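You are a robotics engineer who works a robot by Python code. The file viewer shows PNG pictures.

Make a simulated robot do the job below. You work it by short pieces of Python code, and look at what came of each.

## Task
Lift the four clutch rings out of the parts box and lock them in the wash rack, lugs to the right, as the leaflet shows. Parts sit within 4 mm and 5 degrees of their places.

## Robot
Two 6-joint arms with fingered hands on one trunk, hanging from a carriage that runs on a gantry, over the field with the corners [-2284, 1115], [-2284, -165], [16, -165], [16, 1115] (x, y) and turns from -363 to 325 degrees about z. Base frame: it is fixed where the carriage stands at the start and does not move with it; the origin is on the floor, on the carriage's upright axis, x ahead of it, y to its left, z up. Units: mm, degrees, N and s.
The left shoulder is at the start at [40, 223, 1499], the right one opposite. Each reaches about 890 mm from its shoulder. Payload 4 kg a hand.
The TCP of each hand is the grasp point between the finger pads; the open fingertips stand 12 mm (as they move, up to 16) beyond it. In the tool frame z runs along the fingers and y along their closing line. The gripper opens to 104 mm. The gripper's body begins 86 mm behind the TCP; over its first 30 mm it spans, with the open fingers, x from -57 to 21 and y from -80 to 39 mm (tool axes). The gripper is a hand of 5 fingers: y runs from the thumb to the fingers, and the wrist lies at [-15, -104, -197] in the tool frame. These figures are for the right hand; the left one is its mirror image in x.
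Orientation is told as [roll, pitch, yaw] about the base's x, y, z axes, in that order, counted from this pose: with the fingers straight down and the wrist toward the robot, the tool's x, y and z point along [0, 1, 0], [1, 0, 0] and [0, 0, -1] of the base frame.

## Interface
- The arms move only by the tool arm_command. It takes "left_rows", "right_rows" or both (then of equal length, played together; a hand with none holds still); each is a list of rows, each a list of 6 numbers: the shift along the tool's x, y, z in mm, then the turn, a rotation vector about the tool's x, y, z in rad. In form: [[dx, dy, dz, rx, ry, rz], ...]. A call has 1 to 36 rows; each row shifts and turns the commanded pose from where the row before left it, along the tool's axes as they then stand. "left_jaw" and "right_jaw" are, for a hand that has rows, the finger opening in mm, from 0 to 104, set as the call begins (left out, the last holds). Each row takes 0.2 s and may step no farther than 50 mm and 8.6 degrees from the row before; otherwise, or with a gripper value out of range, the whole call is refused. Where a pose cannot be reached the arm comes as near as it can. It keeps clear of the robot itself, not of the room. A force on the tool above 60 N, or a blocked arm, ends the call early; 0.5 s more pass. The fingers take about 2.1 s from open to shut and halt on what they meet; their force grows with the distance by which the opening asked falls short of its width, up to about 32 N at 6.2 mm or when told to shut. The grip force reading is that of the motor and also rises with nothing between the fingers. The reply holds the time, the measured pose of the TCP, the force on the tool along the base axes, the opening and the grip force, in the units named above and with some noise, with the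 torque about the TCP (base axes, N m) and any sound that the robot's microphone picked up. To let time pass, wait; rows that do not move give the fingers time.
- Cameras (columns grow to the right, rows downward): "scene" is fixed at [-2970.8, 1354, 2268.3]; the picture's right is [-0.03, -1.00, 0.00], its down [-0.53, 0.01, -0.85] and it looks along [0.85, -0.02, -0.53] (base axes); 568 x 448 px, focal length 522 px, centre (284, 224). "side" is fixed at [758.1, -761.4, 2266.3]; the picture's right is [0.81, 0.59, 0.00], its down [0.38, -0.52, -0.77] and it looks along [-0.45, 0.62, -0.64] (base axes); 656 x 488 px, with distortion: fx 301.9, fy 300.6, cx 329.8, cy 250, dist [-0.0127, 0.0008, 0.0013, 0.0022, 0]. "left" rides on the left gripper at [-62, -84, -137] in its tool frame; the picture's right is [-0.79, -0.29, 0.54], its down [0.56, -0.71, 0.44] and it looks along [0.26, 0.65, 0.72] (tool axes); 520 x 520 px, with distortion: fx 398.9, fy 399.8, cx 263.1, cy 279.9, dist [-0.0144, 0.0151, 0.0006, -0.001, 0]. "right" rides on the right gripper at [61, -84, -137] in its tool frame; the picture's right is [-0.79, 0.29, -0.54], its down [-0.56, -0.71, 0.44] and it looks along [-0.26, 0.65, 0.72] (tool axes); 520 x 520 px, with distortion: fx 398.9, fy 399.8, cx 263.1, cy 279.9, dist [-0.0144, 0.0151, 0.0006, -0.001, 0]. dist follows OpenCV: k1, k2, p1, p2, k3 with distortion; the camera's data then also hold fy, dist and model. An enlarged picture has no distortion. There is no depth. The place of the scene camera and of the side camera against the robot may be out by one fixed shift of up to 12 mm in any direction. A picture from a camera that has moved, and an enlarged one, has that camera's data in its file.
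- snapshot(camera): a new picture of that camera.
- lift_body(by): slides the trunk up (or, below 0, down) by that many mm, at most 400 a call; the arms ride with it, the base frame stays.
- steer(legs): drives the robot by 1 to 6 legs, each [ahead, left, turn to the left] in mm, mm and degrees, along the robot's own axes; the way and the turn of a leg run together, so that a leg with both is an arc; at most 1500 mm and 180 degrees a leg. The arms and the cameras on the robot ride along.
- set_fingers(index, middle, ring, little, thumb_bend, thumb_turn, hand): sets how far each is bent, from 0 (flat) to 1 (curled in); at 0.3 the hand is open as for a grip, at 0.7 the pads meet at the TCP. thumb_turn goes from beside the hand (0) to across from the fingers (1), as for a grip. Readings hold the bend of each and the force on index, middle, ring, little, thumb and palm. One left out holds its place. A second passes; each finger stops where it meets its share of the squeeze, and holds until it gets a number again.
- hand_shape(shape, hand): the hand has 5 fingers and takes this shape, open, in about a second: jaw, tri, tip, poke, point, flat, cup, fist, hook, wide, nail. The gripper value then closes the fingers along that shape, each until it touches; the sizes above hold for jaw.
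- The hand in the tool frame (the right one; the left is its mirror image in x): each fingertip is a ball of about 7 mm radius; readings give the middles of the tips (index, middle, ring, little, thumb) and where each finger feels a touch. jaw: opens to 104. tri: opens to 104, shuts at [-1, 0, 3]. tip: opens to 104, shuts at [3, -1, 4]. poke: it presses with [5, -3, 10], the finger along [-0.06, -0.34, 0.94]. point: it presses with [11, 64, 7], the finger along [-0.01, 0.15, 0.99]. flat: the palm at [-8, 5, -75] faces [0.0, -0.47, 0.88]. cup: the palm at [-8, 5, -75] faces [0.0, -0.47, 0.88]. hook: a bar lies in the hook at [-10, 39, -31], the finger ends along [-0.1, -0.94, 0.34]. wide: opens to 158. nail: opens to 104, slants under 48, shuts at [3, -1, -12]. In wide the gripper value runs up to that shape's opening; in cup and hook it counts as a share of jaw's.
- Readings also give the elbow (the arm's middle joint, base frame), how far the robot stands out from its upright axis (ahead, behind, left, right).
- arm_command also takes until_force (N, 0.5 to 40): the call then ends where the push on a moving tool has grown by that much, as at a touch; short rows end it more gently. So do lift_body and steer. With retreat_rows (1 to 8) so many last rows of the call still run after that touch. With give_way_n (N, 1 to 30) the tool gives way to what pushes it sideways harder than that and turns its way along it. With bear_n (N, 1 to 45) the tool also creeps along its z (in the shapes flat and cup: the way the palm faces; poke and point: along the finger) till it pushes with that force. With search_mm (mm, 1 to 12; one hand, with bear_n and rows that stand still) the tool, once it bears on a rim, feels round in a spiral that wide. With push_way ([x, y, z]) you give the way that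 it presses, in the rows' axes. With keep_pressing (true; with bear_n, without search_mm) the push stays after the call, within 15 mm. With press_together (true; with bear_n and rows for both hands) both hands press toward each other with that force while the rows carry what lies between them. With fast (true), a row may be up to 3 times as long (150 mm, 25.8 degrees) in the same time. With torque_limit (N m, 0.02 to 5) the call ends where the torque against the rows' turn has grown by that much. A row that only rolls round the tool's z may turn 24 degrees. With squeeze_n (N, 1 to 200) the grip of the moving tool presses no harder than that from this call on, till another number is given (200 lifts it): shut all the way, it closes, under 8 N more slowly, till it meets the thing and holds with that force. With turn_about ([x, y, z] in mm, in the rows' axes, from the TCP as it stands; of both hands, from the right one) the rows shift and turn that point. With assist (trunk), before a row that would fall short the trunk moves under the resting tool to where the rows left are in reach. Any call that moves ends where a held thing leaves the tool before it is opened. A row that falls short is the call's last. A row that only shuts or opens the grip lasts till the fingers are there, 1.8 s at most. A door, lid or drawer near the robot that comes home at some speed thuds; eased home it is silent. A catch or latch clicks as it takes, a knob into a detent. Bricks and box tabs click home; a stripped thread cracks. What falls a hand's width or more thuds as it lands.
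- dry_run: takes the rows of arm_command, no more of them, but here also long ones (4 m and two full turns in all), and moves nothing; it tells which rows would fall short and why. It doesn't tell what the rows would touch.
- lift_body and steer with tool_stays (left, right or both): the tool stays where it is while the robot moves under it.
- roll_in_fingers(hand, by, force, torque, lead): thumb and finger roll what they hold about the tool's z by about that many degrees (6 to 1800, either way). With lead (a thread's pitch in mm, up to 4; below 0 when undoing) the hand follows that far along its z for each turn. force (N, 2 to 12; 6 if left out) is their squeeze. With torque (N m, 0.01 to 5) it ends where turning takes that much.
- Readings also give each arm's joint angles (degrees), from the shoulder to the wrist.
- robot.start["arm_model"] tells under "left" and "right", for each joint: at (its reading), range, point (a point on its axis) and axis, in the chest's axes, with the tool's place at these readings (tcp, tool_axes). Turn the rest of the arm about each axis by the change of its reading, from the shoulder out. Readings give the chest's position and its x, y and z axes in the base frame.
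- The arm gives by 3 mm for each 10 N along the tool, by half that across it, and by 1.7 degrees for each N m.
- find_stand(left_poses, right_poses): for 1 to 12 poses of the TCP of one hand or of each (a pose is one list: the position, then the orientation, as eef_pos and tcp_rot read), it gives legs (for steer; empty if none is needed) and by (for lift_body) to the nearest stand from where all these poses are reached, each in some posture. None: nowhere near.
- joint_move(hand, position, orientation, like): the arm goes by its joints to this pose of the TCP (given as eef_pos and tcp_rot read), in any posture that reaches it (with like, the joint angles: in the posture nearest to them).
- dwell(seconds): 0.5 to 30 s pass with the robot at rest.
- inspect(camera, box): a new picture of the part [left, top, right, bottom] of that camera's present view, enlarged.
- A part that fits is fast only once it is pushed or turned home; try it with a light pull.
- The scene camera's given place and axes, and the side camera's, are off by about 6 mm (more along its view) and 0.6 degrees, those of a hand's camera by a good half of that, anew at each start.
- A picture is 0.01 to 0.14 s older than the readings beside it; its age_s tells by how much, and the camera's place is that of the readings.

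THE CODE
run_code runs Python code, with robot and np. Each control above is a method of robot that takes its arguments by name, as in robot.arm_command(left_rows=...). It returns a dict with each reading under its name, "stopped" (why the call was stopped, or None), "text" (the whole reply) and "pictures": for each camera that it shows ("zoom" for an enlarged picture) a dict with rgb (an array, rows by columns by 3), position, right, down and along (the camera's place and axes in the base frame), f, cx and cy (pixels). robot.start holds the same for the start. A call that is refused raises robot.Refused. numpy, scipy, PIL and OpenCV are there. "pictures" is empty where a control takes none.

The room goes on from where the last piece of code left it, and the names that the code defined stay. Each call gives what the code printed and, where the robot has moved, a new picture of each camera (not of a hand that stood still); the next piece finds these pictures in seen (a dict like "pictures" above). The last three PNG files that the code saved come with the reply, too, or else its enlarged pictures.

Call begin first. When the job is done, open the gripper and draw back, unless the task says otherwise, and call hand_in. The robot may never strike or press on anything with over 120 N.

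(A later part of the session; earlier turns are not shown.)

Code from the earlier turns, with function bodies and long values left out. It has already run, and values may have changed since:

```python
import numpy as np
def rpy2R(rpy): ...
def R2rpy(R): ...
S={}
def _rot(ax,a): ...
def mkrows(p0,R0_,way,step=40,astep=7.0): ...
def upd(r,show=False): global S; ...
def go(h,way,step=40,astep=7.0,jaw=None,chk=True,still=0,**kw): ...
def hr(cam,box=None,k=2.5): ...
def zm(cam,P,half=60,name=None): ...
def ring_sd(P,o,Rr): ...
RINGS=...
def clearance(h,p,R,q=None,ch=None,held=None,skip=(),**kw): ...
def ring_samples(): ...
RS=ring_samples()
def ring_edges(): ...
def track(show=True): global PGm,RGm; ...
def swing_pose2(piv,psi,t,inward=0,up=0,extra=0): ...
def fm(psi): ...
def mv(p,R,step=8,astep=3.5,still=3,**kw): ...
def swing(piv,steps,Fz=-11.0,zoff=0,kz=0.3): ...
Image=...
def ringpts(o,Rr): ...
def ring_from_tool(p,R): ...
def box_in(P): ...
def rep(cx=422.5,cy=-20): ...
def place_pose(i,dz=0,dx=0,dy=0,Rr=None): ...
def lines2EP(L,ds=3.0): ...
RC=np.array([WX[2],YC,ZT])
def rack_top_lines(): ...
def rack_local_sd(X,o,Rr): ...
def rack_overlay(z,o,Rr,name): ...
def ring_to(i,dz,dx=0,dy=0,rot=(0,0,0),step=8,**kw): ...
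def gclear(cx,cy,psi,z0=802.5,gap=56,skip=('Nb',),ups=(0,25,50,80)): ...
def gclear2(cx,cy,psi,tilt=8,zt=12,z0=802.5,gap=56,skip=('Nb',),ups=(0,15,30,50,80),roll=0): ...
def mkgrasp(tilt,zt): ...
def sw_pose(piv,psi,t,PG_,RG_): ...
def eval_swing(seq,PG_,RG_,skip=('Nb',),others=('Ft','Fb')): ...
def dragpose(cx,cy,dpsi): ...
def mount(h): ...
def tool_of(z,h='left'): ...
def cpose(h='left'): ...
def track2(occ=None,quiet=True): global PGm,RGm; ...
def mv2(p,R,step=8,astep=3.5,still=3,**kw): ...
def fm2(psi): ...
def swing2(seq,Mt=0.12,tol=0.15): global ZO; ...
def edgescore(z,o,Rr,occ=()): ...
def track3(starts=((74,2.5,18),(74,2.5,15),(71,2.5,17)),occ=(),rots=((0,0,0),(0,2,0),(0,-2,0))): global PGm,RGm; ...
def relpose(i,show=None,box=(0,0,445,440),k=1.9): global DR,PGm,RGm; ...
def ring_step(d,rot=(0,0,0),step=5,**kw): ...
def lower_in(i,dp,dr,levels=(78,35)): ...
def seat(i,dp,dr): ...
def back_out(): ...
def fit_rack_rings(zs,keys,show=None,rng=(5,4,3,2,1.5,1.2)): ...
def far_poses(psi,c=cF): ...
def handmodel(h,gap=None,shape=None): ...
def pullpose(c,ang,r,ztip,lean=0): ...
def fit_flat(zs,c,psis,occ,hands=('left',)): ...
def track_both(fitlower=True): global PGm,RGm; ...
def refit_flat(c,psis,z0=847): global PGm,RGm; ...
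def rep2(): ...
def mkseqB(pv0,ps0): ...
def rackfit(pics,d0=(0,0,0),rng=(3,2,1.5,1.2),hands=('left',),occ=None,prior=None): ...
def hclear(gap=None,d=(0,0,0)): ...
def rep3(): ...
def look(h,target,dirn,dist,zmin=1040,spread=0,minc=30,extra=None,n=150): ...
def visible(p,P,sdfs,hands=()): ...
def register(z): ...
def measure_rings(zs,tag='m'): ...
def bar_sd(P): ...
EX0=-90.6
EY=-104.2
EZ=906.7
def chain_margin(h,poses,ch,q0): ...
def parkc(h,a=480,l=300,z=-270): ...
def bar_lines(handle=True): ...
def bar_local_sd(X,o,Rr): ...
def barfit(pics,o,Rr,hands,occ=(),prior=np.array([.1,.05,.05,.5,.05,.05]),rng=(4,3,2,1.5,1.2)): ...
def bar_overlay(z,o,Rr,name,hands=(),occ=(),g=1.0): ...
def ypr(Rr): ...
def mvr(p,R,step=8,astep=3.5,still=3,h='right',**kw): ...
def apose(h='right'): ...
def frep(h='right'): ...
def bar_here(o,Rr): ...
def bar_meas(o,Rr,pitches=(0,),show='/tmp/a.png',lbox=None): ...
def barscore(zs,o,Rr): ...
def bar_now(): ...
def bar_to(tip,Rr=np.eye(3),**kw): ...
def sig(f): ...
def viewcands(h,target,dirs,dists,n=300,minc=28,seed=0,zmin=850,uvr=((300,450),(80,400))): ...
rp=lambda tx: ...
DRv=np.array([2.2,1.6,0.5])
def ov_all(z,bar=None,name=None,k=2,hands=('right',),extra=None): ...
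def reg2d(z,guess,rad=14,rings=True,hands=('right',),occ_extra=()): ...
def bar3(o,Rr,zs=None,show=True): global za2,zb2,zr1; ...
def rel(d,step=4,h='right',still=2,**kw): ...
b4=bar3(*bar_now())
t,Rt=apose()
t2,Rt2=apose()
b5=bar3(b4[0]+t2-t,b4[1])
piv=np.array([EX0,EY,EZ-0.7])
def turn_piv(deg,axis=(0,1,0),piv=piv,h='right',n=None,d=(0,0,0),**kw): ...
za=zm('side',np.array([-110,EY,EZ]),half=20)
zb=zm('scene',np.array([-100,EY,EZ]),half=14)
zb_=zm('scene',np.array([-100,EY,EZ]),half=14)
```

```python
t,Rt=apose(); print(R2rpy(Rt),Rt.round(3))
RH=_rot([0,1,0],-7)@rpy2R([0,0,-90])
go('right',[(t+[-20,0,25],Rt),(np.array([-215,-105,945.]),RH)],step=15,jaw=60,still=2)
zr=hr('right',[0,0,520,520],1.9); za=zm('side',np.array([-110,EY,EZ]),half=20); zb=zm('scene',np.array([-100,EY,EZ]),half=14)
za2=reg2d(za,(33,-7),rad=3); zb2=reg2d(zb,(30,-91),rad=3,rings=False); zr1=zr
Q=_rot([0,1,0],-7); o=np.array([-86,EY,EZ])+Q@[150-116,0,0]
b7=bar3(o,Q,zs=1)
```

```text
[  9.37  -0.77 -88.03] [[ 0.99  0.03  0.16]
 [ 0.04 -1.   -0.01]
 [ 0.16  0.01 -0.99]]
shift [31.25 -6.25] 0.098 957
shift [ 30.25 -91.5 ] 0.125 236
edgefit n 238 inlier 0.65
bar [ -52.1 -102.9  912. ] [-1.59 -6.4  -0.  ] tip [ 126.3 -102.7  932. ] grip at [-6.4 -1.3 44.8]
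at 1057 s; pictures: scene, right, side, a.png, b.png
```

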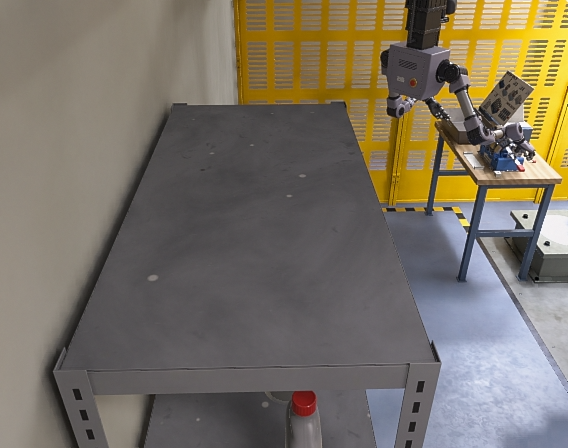

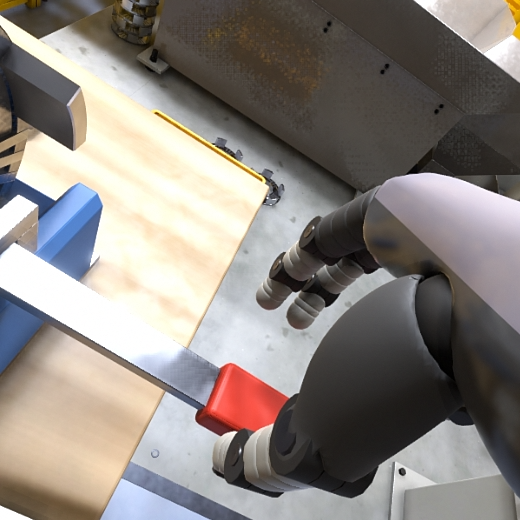

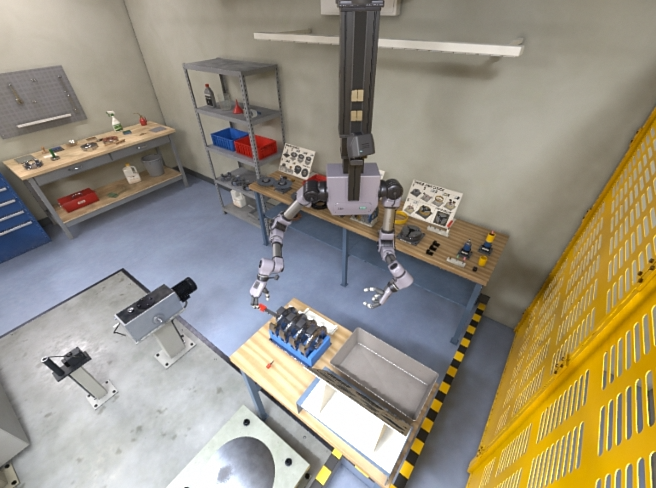

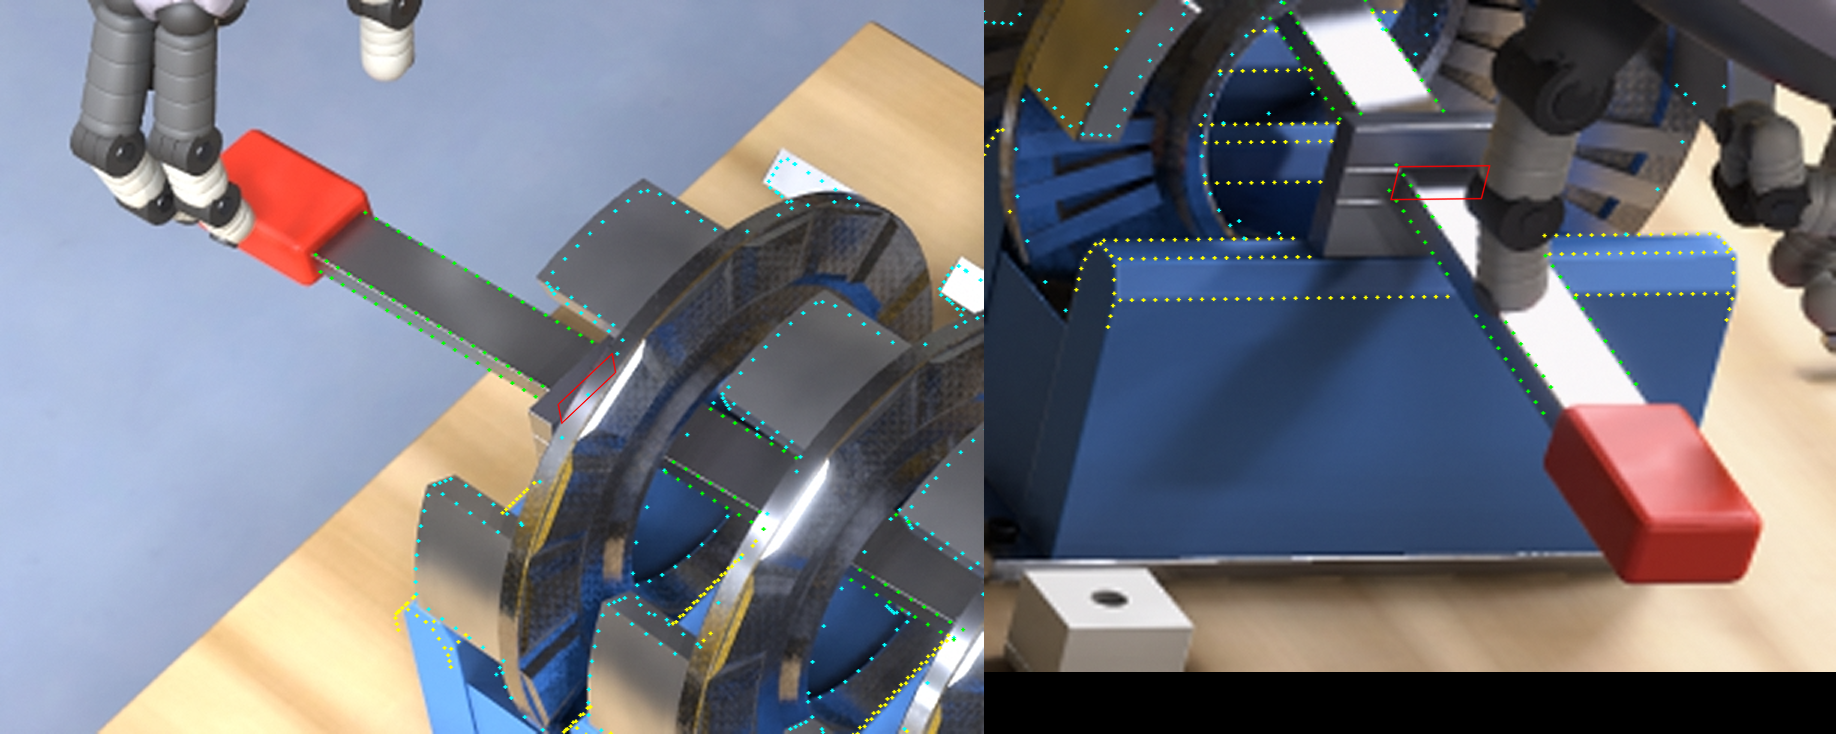

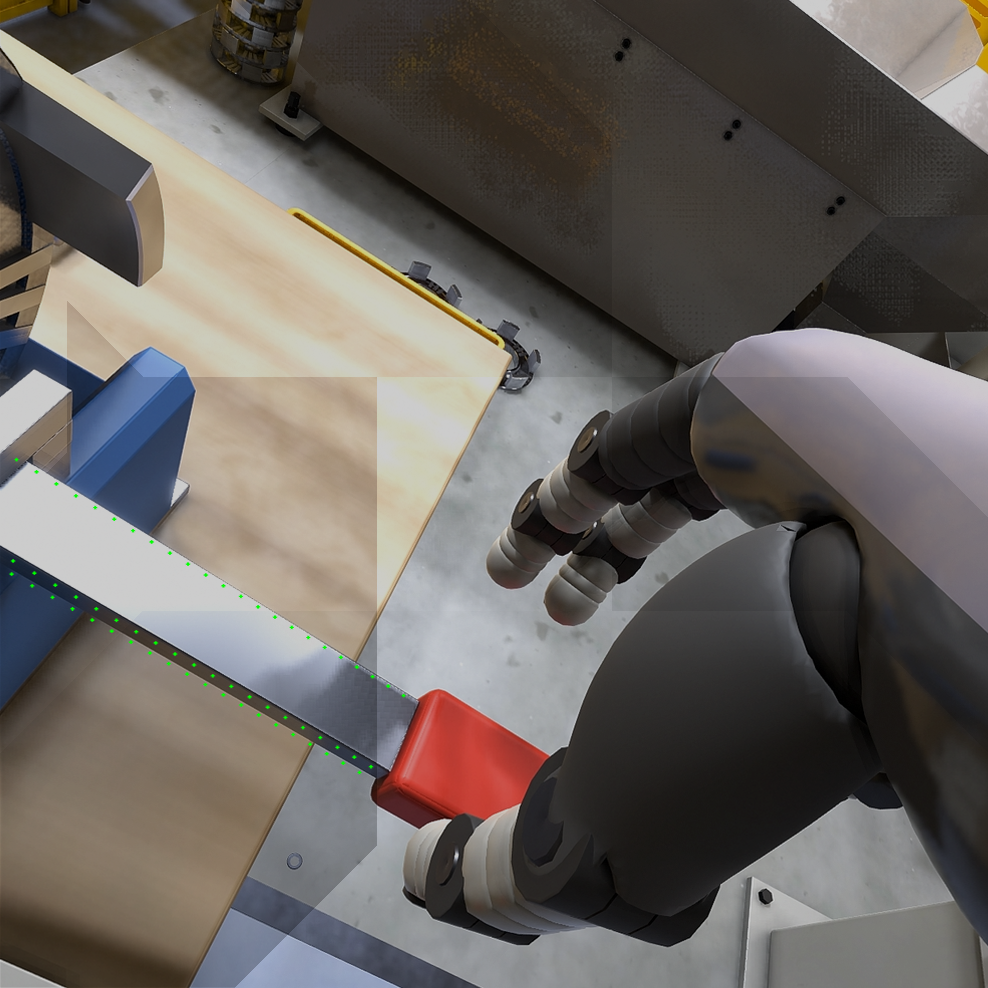

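```python
RH=_rot([0,1,0],-11)@rpy2R([0,0,-90]); hc=b7[0]+b7[1]@[-150-29,0,0]; hc[1]=-104.0
pg=hc-RH@[0,-2.3,3.5]; print(hc.round(1),pg.round(1))
mvr(pg-RH@[0,0,35],RH,step=8,still=2); print(mvr(pg,RH,step=5,until_force=4)); frep('right'); print(apose()[0].round(1))
upd(robot.arm_command(right_rows=[[0.]*6]*9,right_jaw=0,squeeze_n=6)); frep('right')
upd(robot.arm_command(right_rows=[[0.]*6]*5,right_jaw=0,squeeze_n=22)); frep('right')
b8=bar3(*b7)
```

```text
[-230. -104.  892.] [-230.7 -106.3  895.4]
None
F [0.35, 0.06, 0.1] M [0.02, 0.01, -0.03] ff [0.  0.  0.1] gap 59.4 tcp [-231.8 -105.7  895.1]
[-231.8 -105.7  895.1]
F [0.08, -0.03, 0.02] M [-0.04, 0.0, -0.01] ff [4.1 2.5 6.4] gap 26.5 tcp [-231.8 -105.7  894.9]
F [-0.22, -0.31, 0.11] M [0.0, -0.02, -0.04] ff [11.6  9.  20.5] gap 23.8 tcp [-232.  -105.7  895. ]
shift [31.25 -6.25] 0.097 957
shift [ 29.5 -92. ] 0.13 162
edgefit n 195 inlier 0.76
bar [ -49.8 -102.8  912.2] [-0.43 -5.95 -0.01] tip [ 128.7 -102.8  930.8] grip at [-32.6  -2.8  -1.7]
at 1065 s; pictures: scene, right, side, a.png, b.png
```

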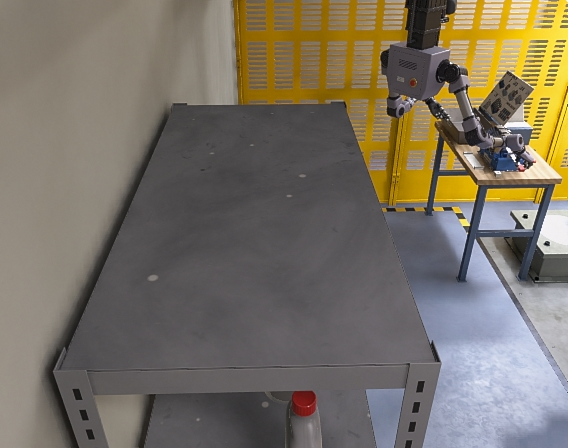

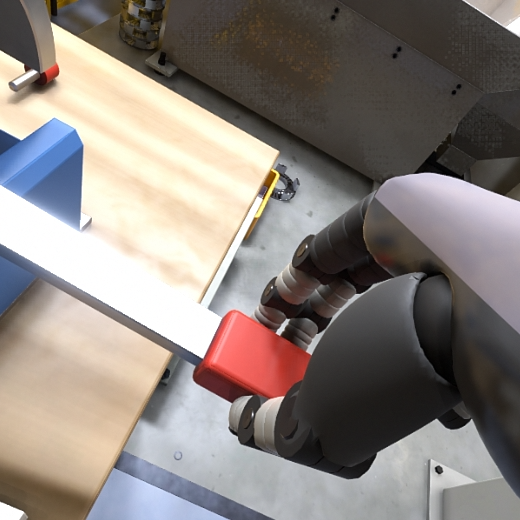

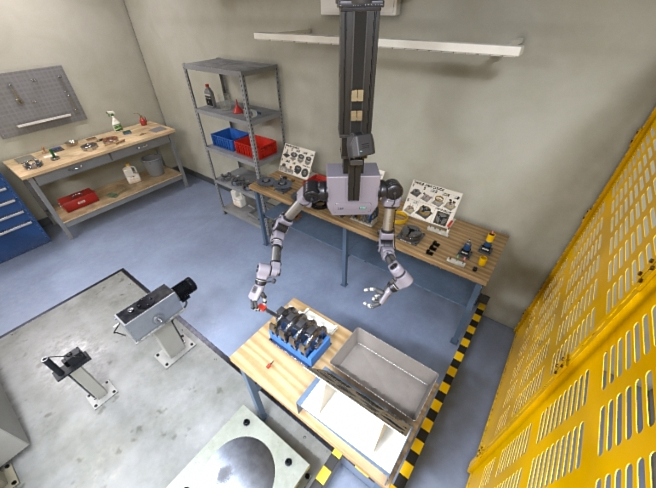

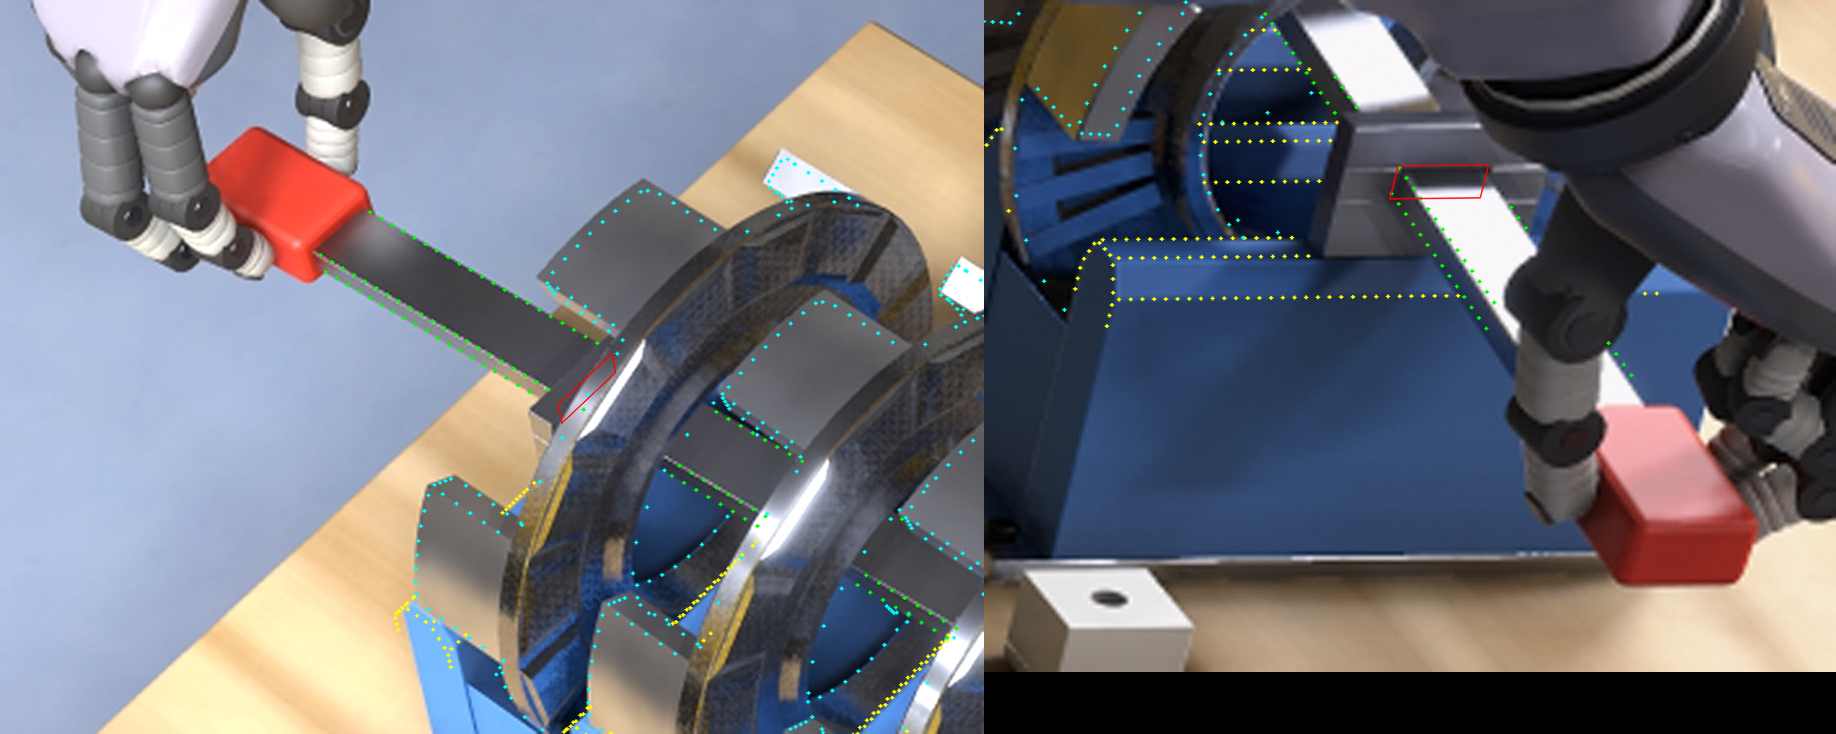

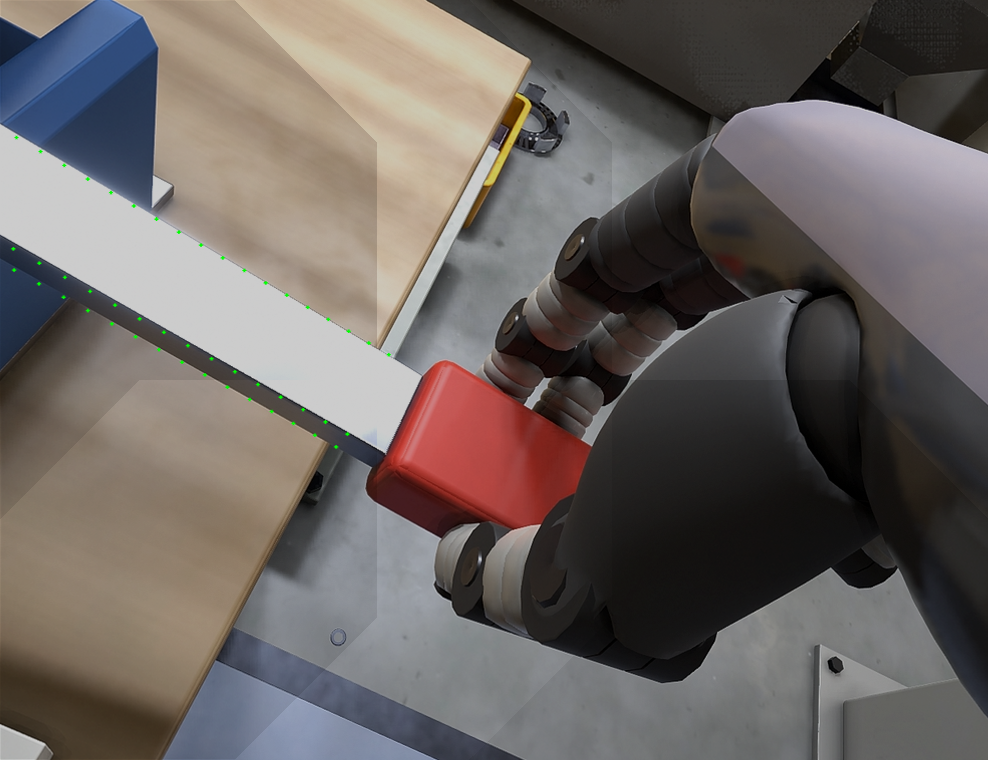

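```python
print(turn_piv(6.1,piv=np.array([EX0+4,EY,EZ-0.5]),until_force=5)); frep('right')
t,Rt=apose(); print(t.round(1),R2rpy(Rt))
print(mvr(t+[41,0,0],Rt,step=3,until_force=4)); frep('right'); print(apose()[0].round(1))
PL=np.array([185,EY,EZ]); zs=zm('side',PL,half=20,name='/tmp/a.png'); zl=zm('left',PL,half=60,name='/tmp/b.png')
```

```text
None
F [0.36, -0.17, -0.73] M [-0.01, 0.01, -0.02] ff [11.5  8.7 20.2] gap 23.8 tcp [-232.3 -104.8  910.7]
[-232.3 -104.8  910.7] [  4.7    0.1  -89.93]
None
F [-1.32, -0.3, 0.32] M [-0.03, 0.0, 0.02] ff [11.4  9.1 20.3] gap 22.9 tcp [-191.4 -105.4  911.6]
[-191.4 -105.4  911.6]
at 1072 s; pictures: scene, right, side, a.png, b.png
```

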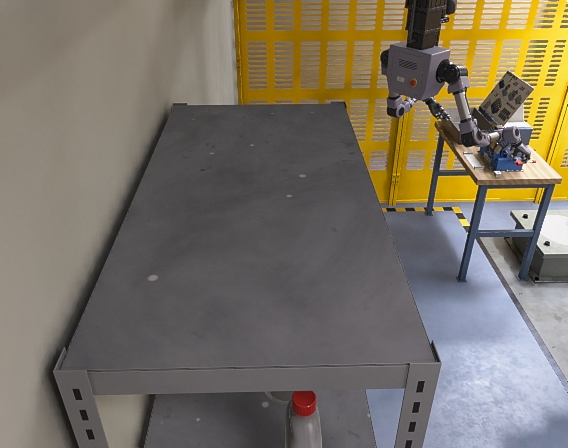

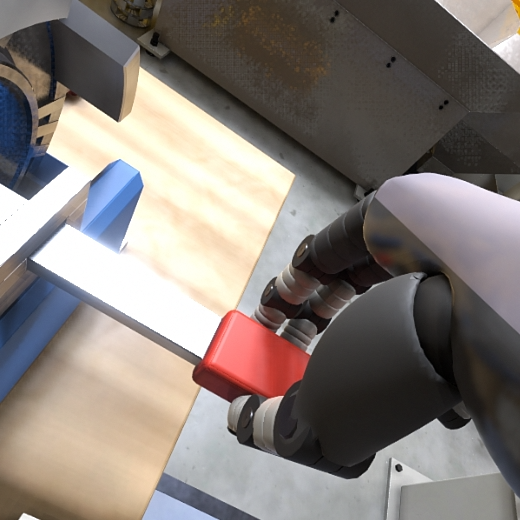

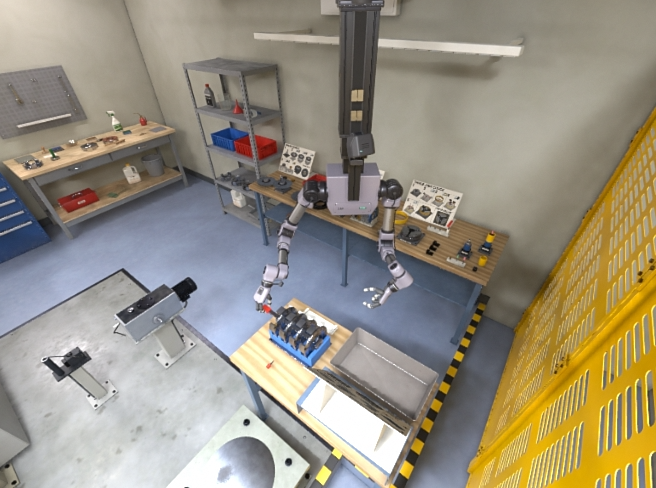

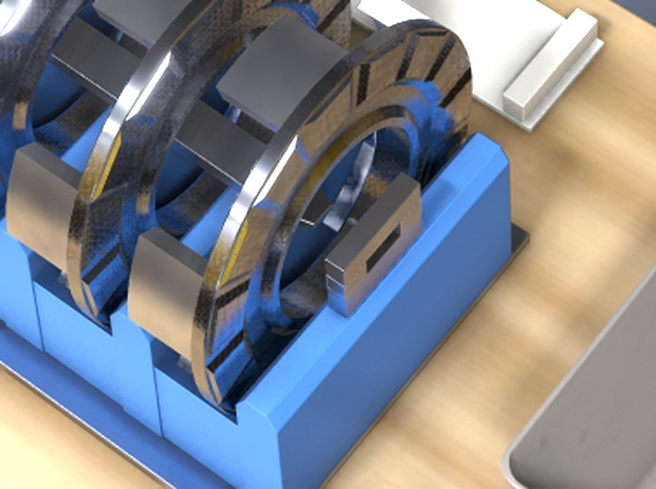

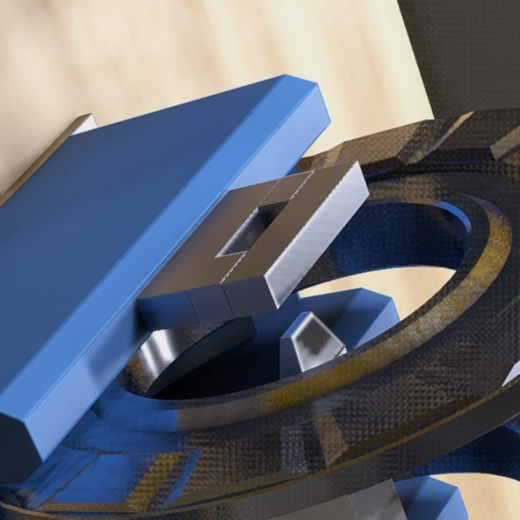

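```python
def barL(o,Rr,fresh=True):
    global zs,zl,zs2,zl2
    if fresh: zs=zm('side',PL,half=20); zl=zm('left',PL,half=60)
    zs2=reg2d(zs,GS,rad=RS); zl2=reg2d(zl,(0,0),rad=10,rings=False,hands=('left',)); zr=hr('right',[0,120,520,520],1.9)
    occ=[lambda X,o=o_,R=R_:ring_sd(X,o,R) for o_,R_ in RINGS.values()]+[lambda X:rack_local_sd(X,RC+DRv,np.eye(3))]
    o2,R2=barfit([zs2,zl2,zr],o,Rr,('right','left'),occ=occ,prior=np.array([.05,.05,.05,.5,.03,.03]),rng=(4,3,2,1.5,1.5))
    print('bar',o2.round(1),ypr(R2),'tip',(o2+R2@[179.5,0,0]).round(1))
    a=ov_all(zs2,(o2,R2),k=1.6); b=ov_all(zl2,(o2,R2),k=1.6,hands=('left',)); H_=max(a.shape[0],b.shape[0]); pad=lambda im:np.pad(im,((0,H_-im.shape[0]),(0,0),(0,0)))
    Image.fromarray(np.hstack([pad(a),pad(b)])).save('/tmp/a.png'); return o2,R2
GS=(34,-6); RS=12
b9=barL(np.array([169-179.5,-103.5,906.5]),np.eye(3),fresh=False)
```

```text
shift [34.75 -8.25] 0.113 957
shift [7.75 2.5 ] 0.132 416
edgefit n 145 inlier 0.84
bar [ -13.6 -105.3  906.4] [ 1.16 -0.04 -0.26] tip [ 165.9 -106.1  906.5]
at 1072 s; pictures: a.png
```

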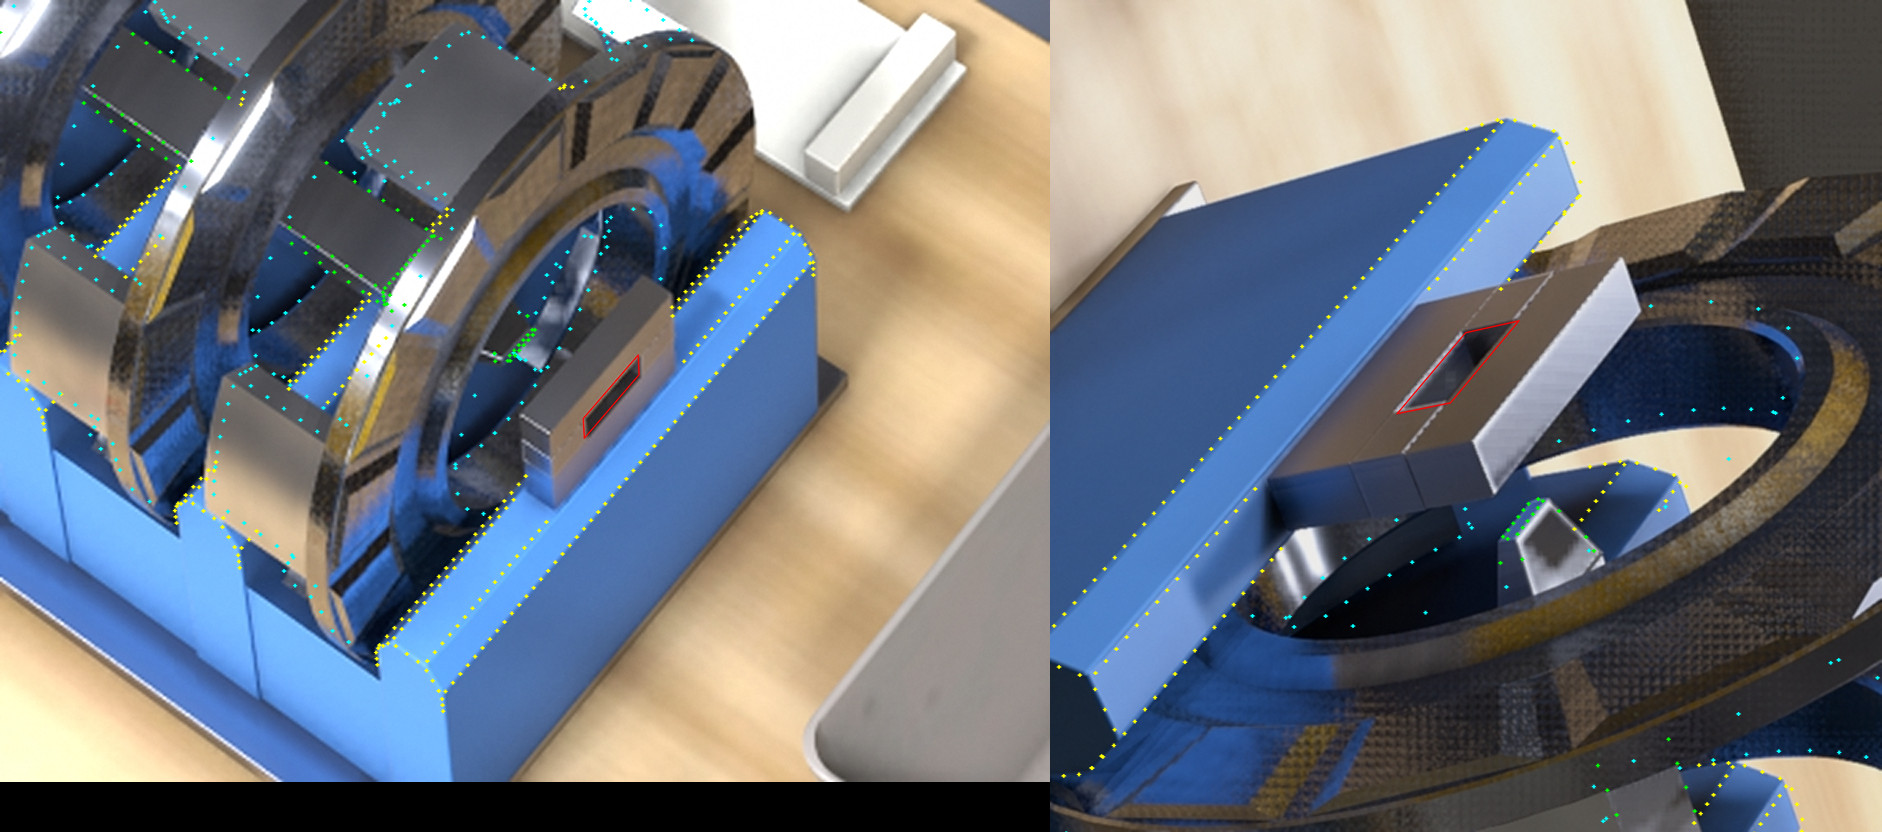

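```python
GS=(35,-8); RS=2
t,Rt=apose(); print(mvr(t+[14,-0.4,0],Rt,step=2.5,until_force=4)); frep('right'); t2=apose()[0]; print(t2.round(1))
b10=barL(b9[0]+[t2[0]-t[0],0,0],b9[1])
```

```text
None
F [-1.42, -0.12, 0.34] M [-0.01, 0.03, 0.0] ff [11.3  9.2 20.5] gap 22.4 tcp [-179.7 -106.3  911.3]
[-179.7 -106.3  911.3]
shift [34.75 -8.25] 0.11 957
shift [8.  2.5] 0.135 416
edgefit n 155 inlier 0.79
bar [  -2.2 -105.4  906.1] [ 1.55  0.4  -0.3 ] tip [ 177.3 -106.3  904.9]
at 1074 s; pictures: scene, right, side, a.png
```

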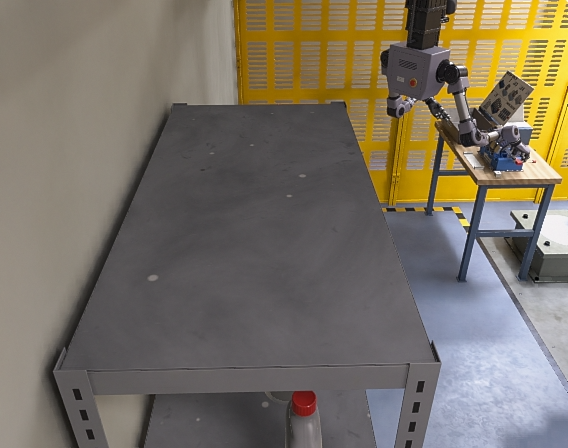

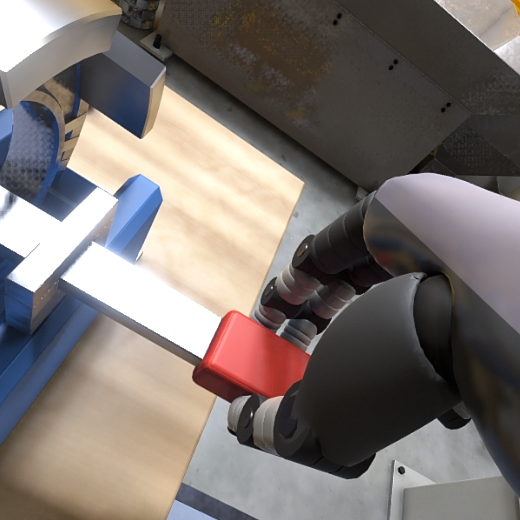

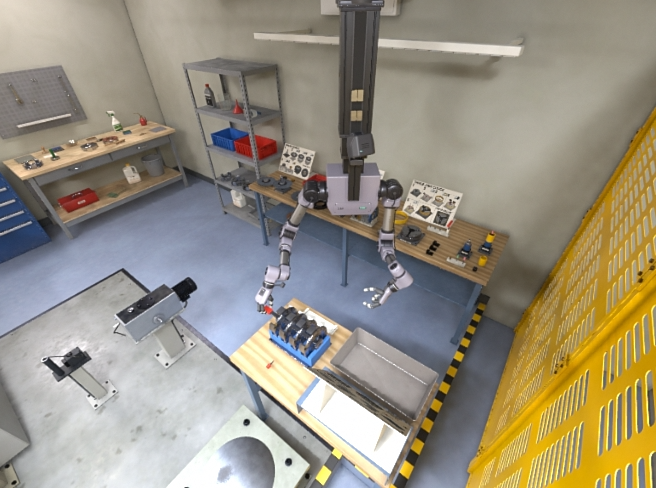

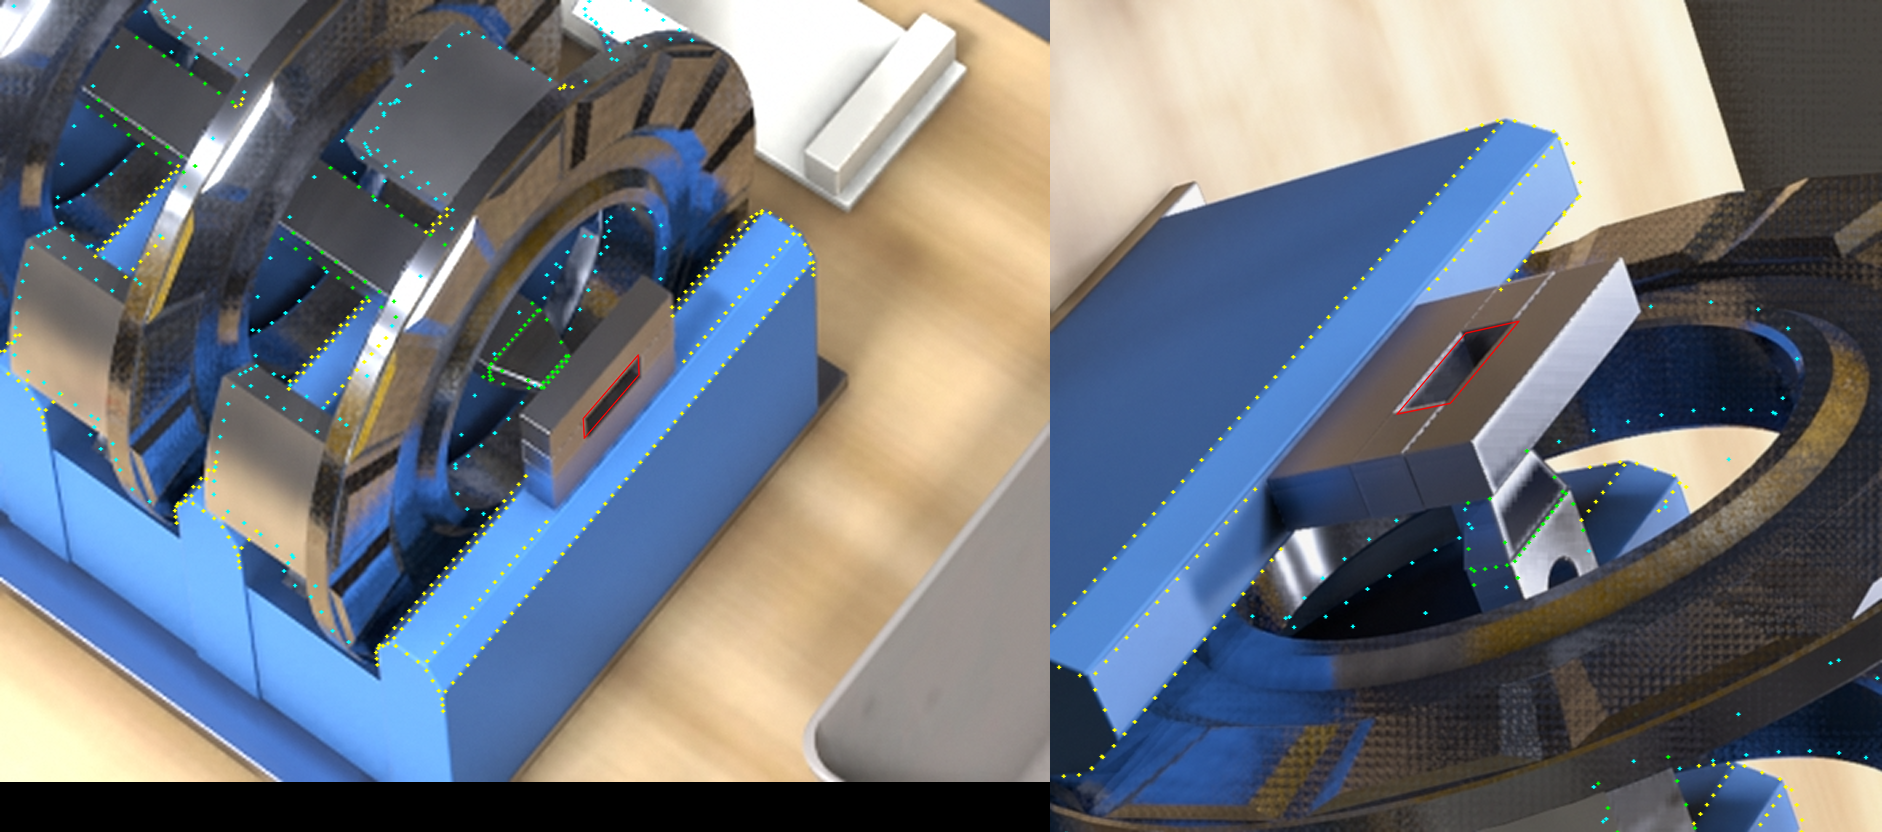

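```python
turn_piv(-0.55,piv=np.array([EX0+4,EY,EZ-0.5]),n=2); turn_piv(0.3,axis=(0,0,1),piv=np.array([EX0+4,EY,EZ-0.5]),n=1)
t,Rt=apose(); print(t.round(1))
print(mvr(t+[30,0,-0.2],Rt,step=2.5,until_force=4.5)); frep('right'); t2=apose()[0]; print(t2.round(1))
b11=barL(b10[0]+[t2[0]-t[0],1,0.5],np.eye(3))
```

```text
[-178.3 -106.2  911.2]
None
F [-1.64, 0.25, 2.88] M [-0.02, 0.02, 0.02] ff [11.9 10.1 22.4] gap 22.6 tcp [-148.3 -106.4  910.6]
[-148.3 -106.4  910.6]
shift [34.75 -8.25] 0.11 957
shift [7.5  2.75] 0.133 416
edgefit n 222 inlier 0.83
bar [  29.  -104.9  906.3] [0.75 0.2  0.17] tip [ 208.5 -104.4  905.7]
at 1079 s; pictures: scene, right, side, a.png
```

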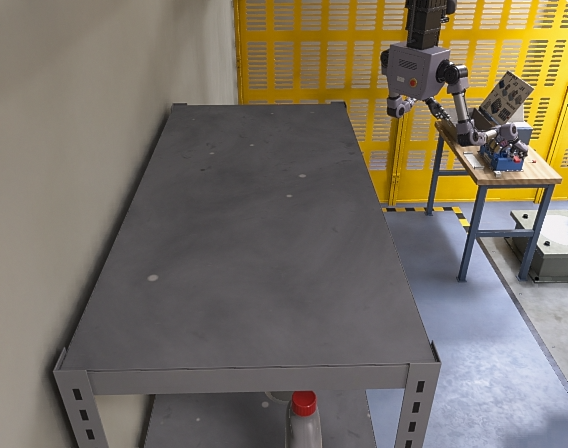

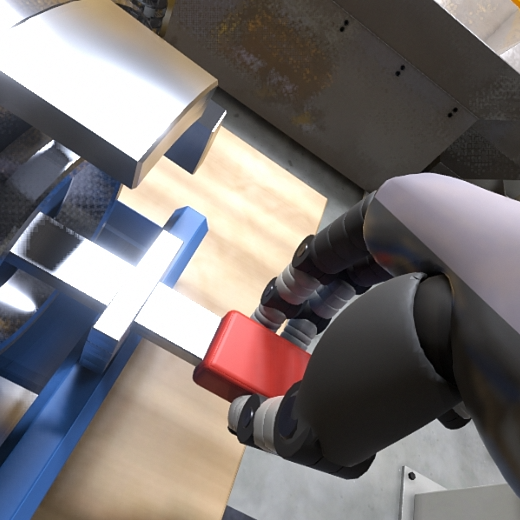

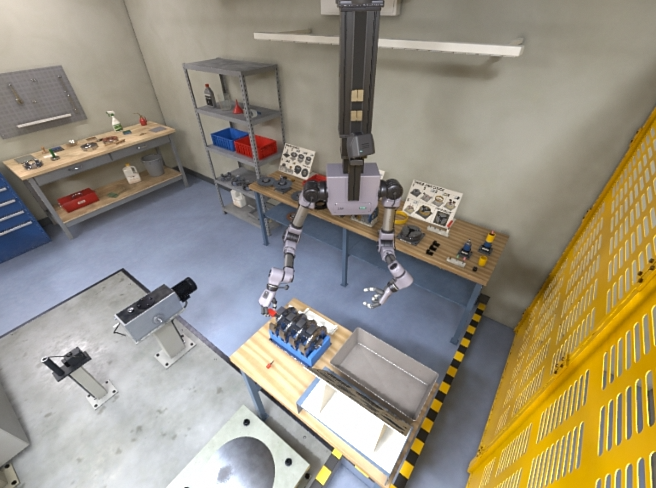

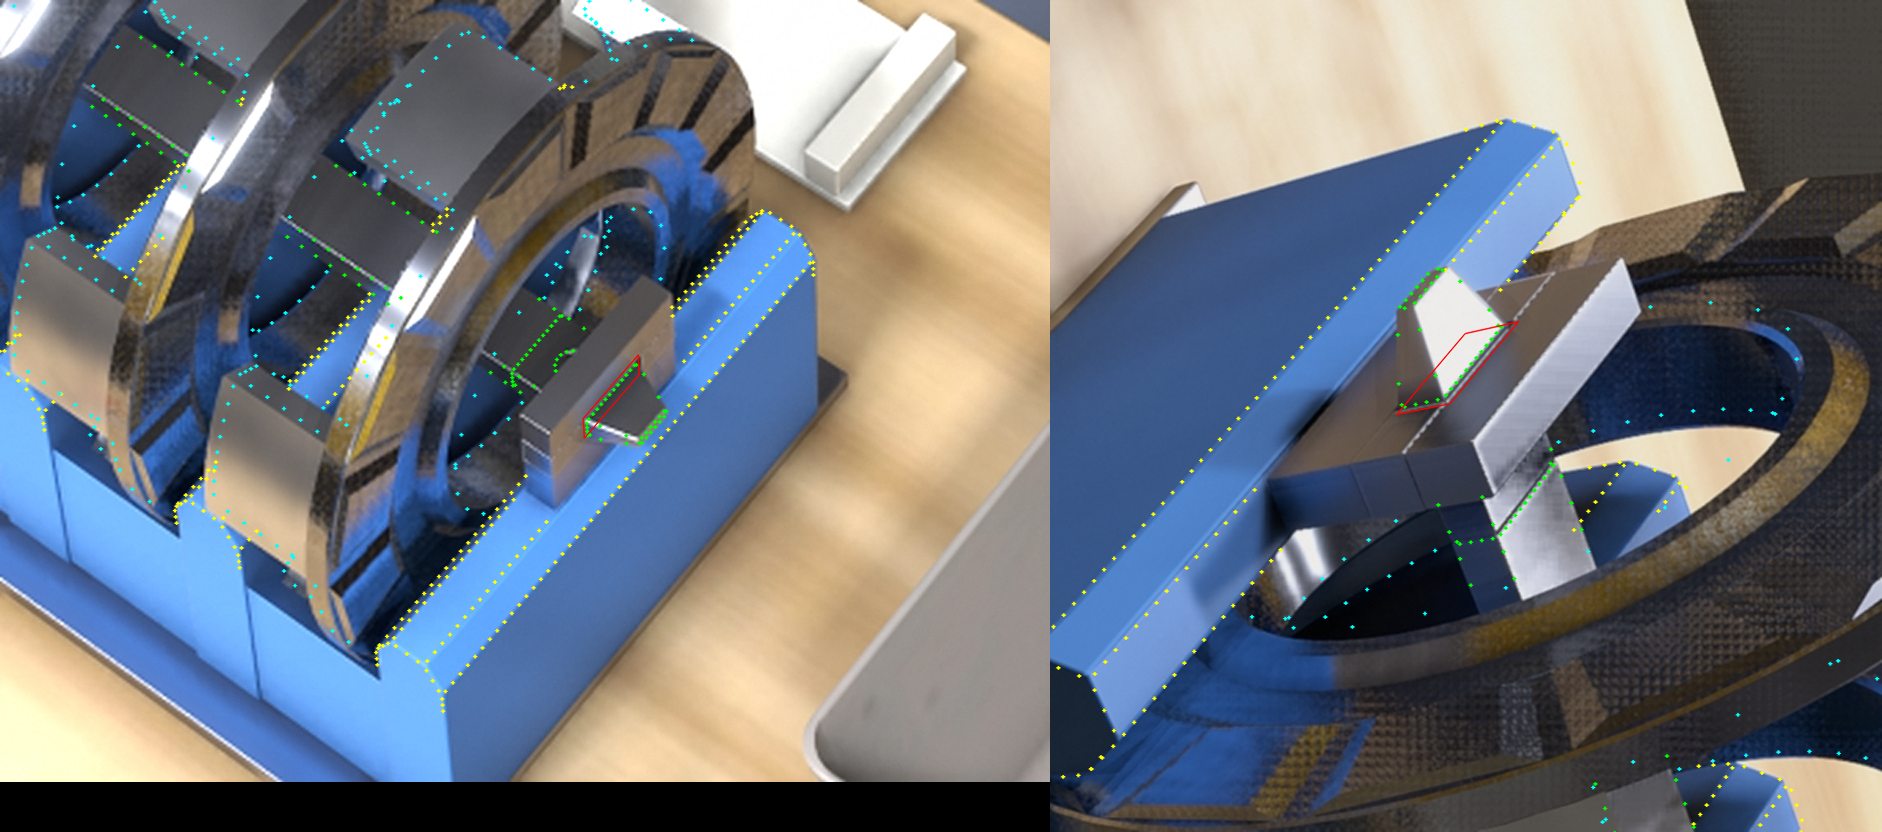

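```python
t,Rt=apose(); print(clearance('right',t+[32,0,0],Rt,skip=('bar',)),clearance('right',t+[32,0,0],Rt,skip=('bar','rack')))
print(mvr(t+[24,0,1.0],Rt,step=2.5,until_force=5)); frep('right')
print(rel([12,0,0],step=1,until_force=4)); frep('right'); t2=apose()[0]; print(t2.round(1)); print(S['text'][-300:])
b12=barL(b11[0]+[t2[0]-t[0],0,0],np.eye(3))
```

```text
(8.1, 'rack', [9.0, 25.0, -7.0]) (28.0, 'R3', [8.0, -31.0, -80.0])
None
F [-1.28, 0.04, 0.08] M [-0.02, 0.02, 0.01] ff [11.8  9.8 21.9] gap 22.2 tcp [-124.8 -105.6  911.8]
STOPPED stopped in row 11 (right hand): the force on the tool changed by as much as was asked; the commanded pose now lies on the row's line, as far along as the tool got
  >> stopped in row 11 (right hand): the force on the tool changed by as much as was asked; the commanded pose now lies on the row's line, as far along as the tool got
stopped in row 11 (right hand): the force on the tool changed by as much as was asked; the commanded pose now lies on the row's line, as far along as the tool got
F [-3.1, -0.1, -0.5] M [-0.03, 0.01, 0.03] ff [11.7  9.9 22. ] gap 22.2 tcp [-117.4 -106.8  911.1]
[-117.4 -106.8  911.1]
.0, 514.0]
chest position: [-60.0, 539.5, 1440.7]
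chest axes: [[0.6167, -0.7872, -0.0003], [0.7872, 0.6167, -0.0004], [0.0005, 0.0, 1.0]]
stopped in row 11 (right hand): the force on the tool changed by as much as was asked; the commanded pose now lies on the row's line, as far along as the tool got
shift [34.5  -8.25] 0.108 957
shift [7.5 2.5] 0.12 416
edgefit n 266 inlier 0.81
bar [  59.2 -104.8  906.3] [0.7  0.22 0.13] tip [ 238.7 -104.4  905.7]
at 1085 s; pictures: scene, right, side, a.png
```

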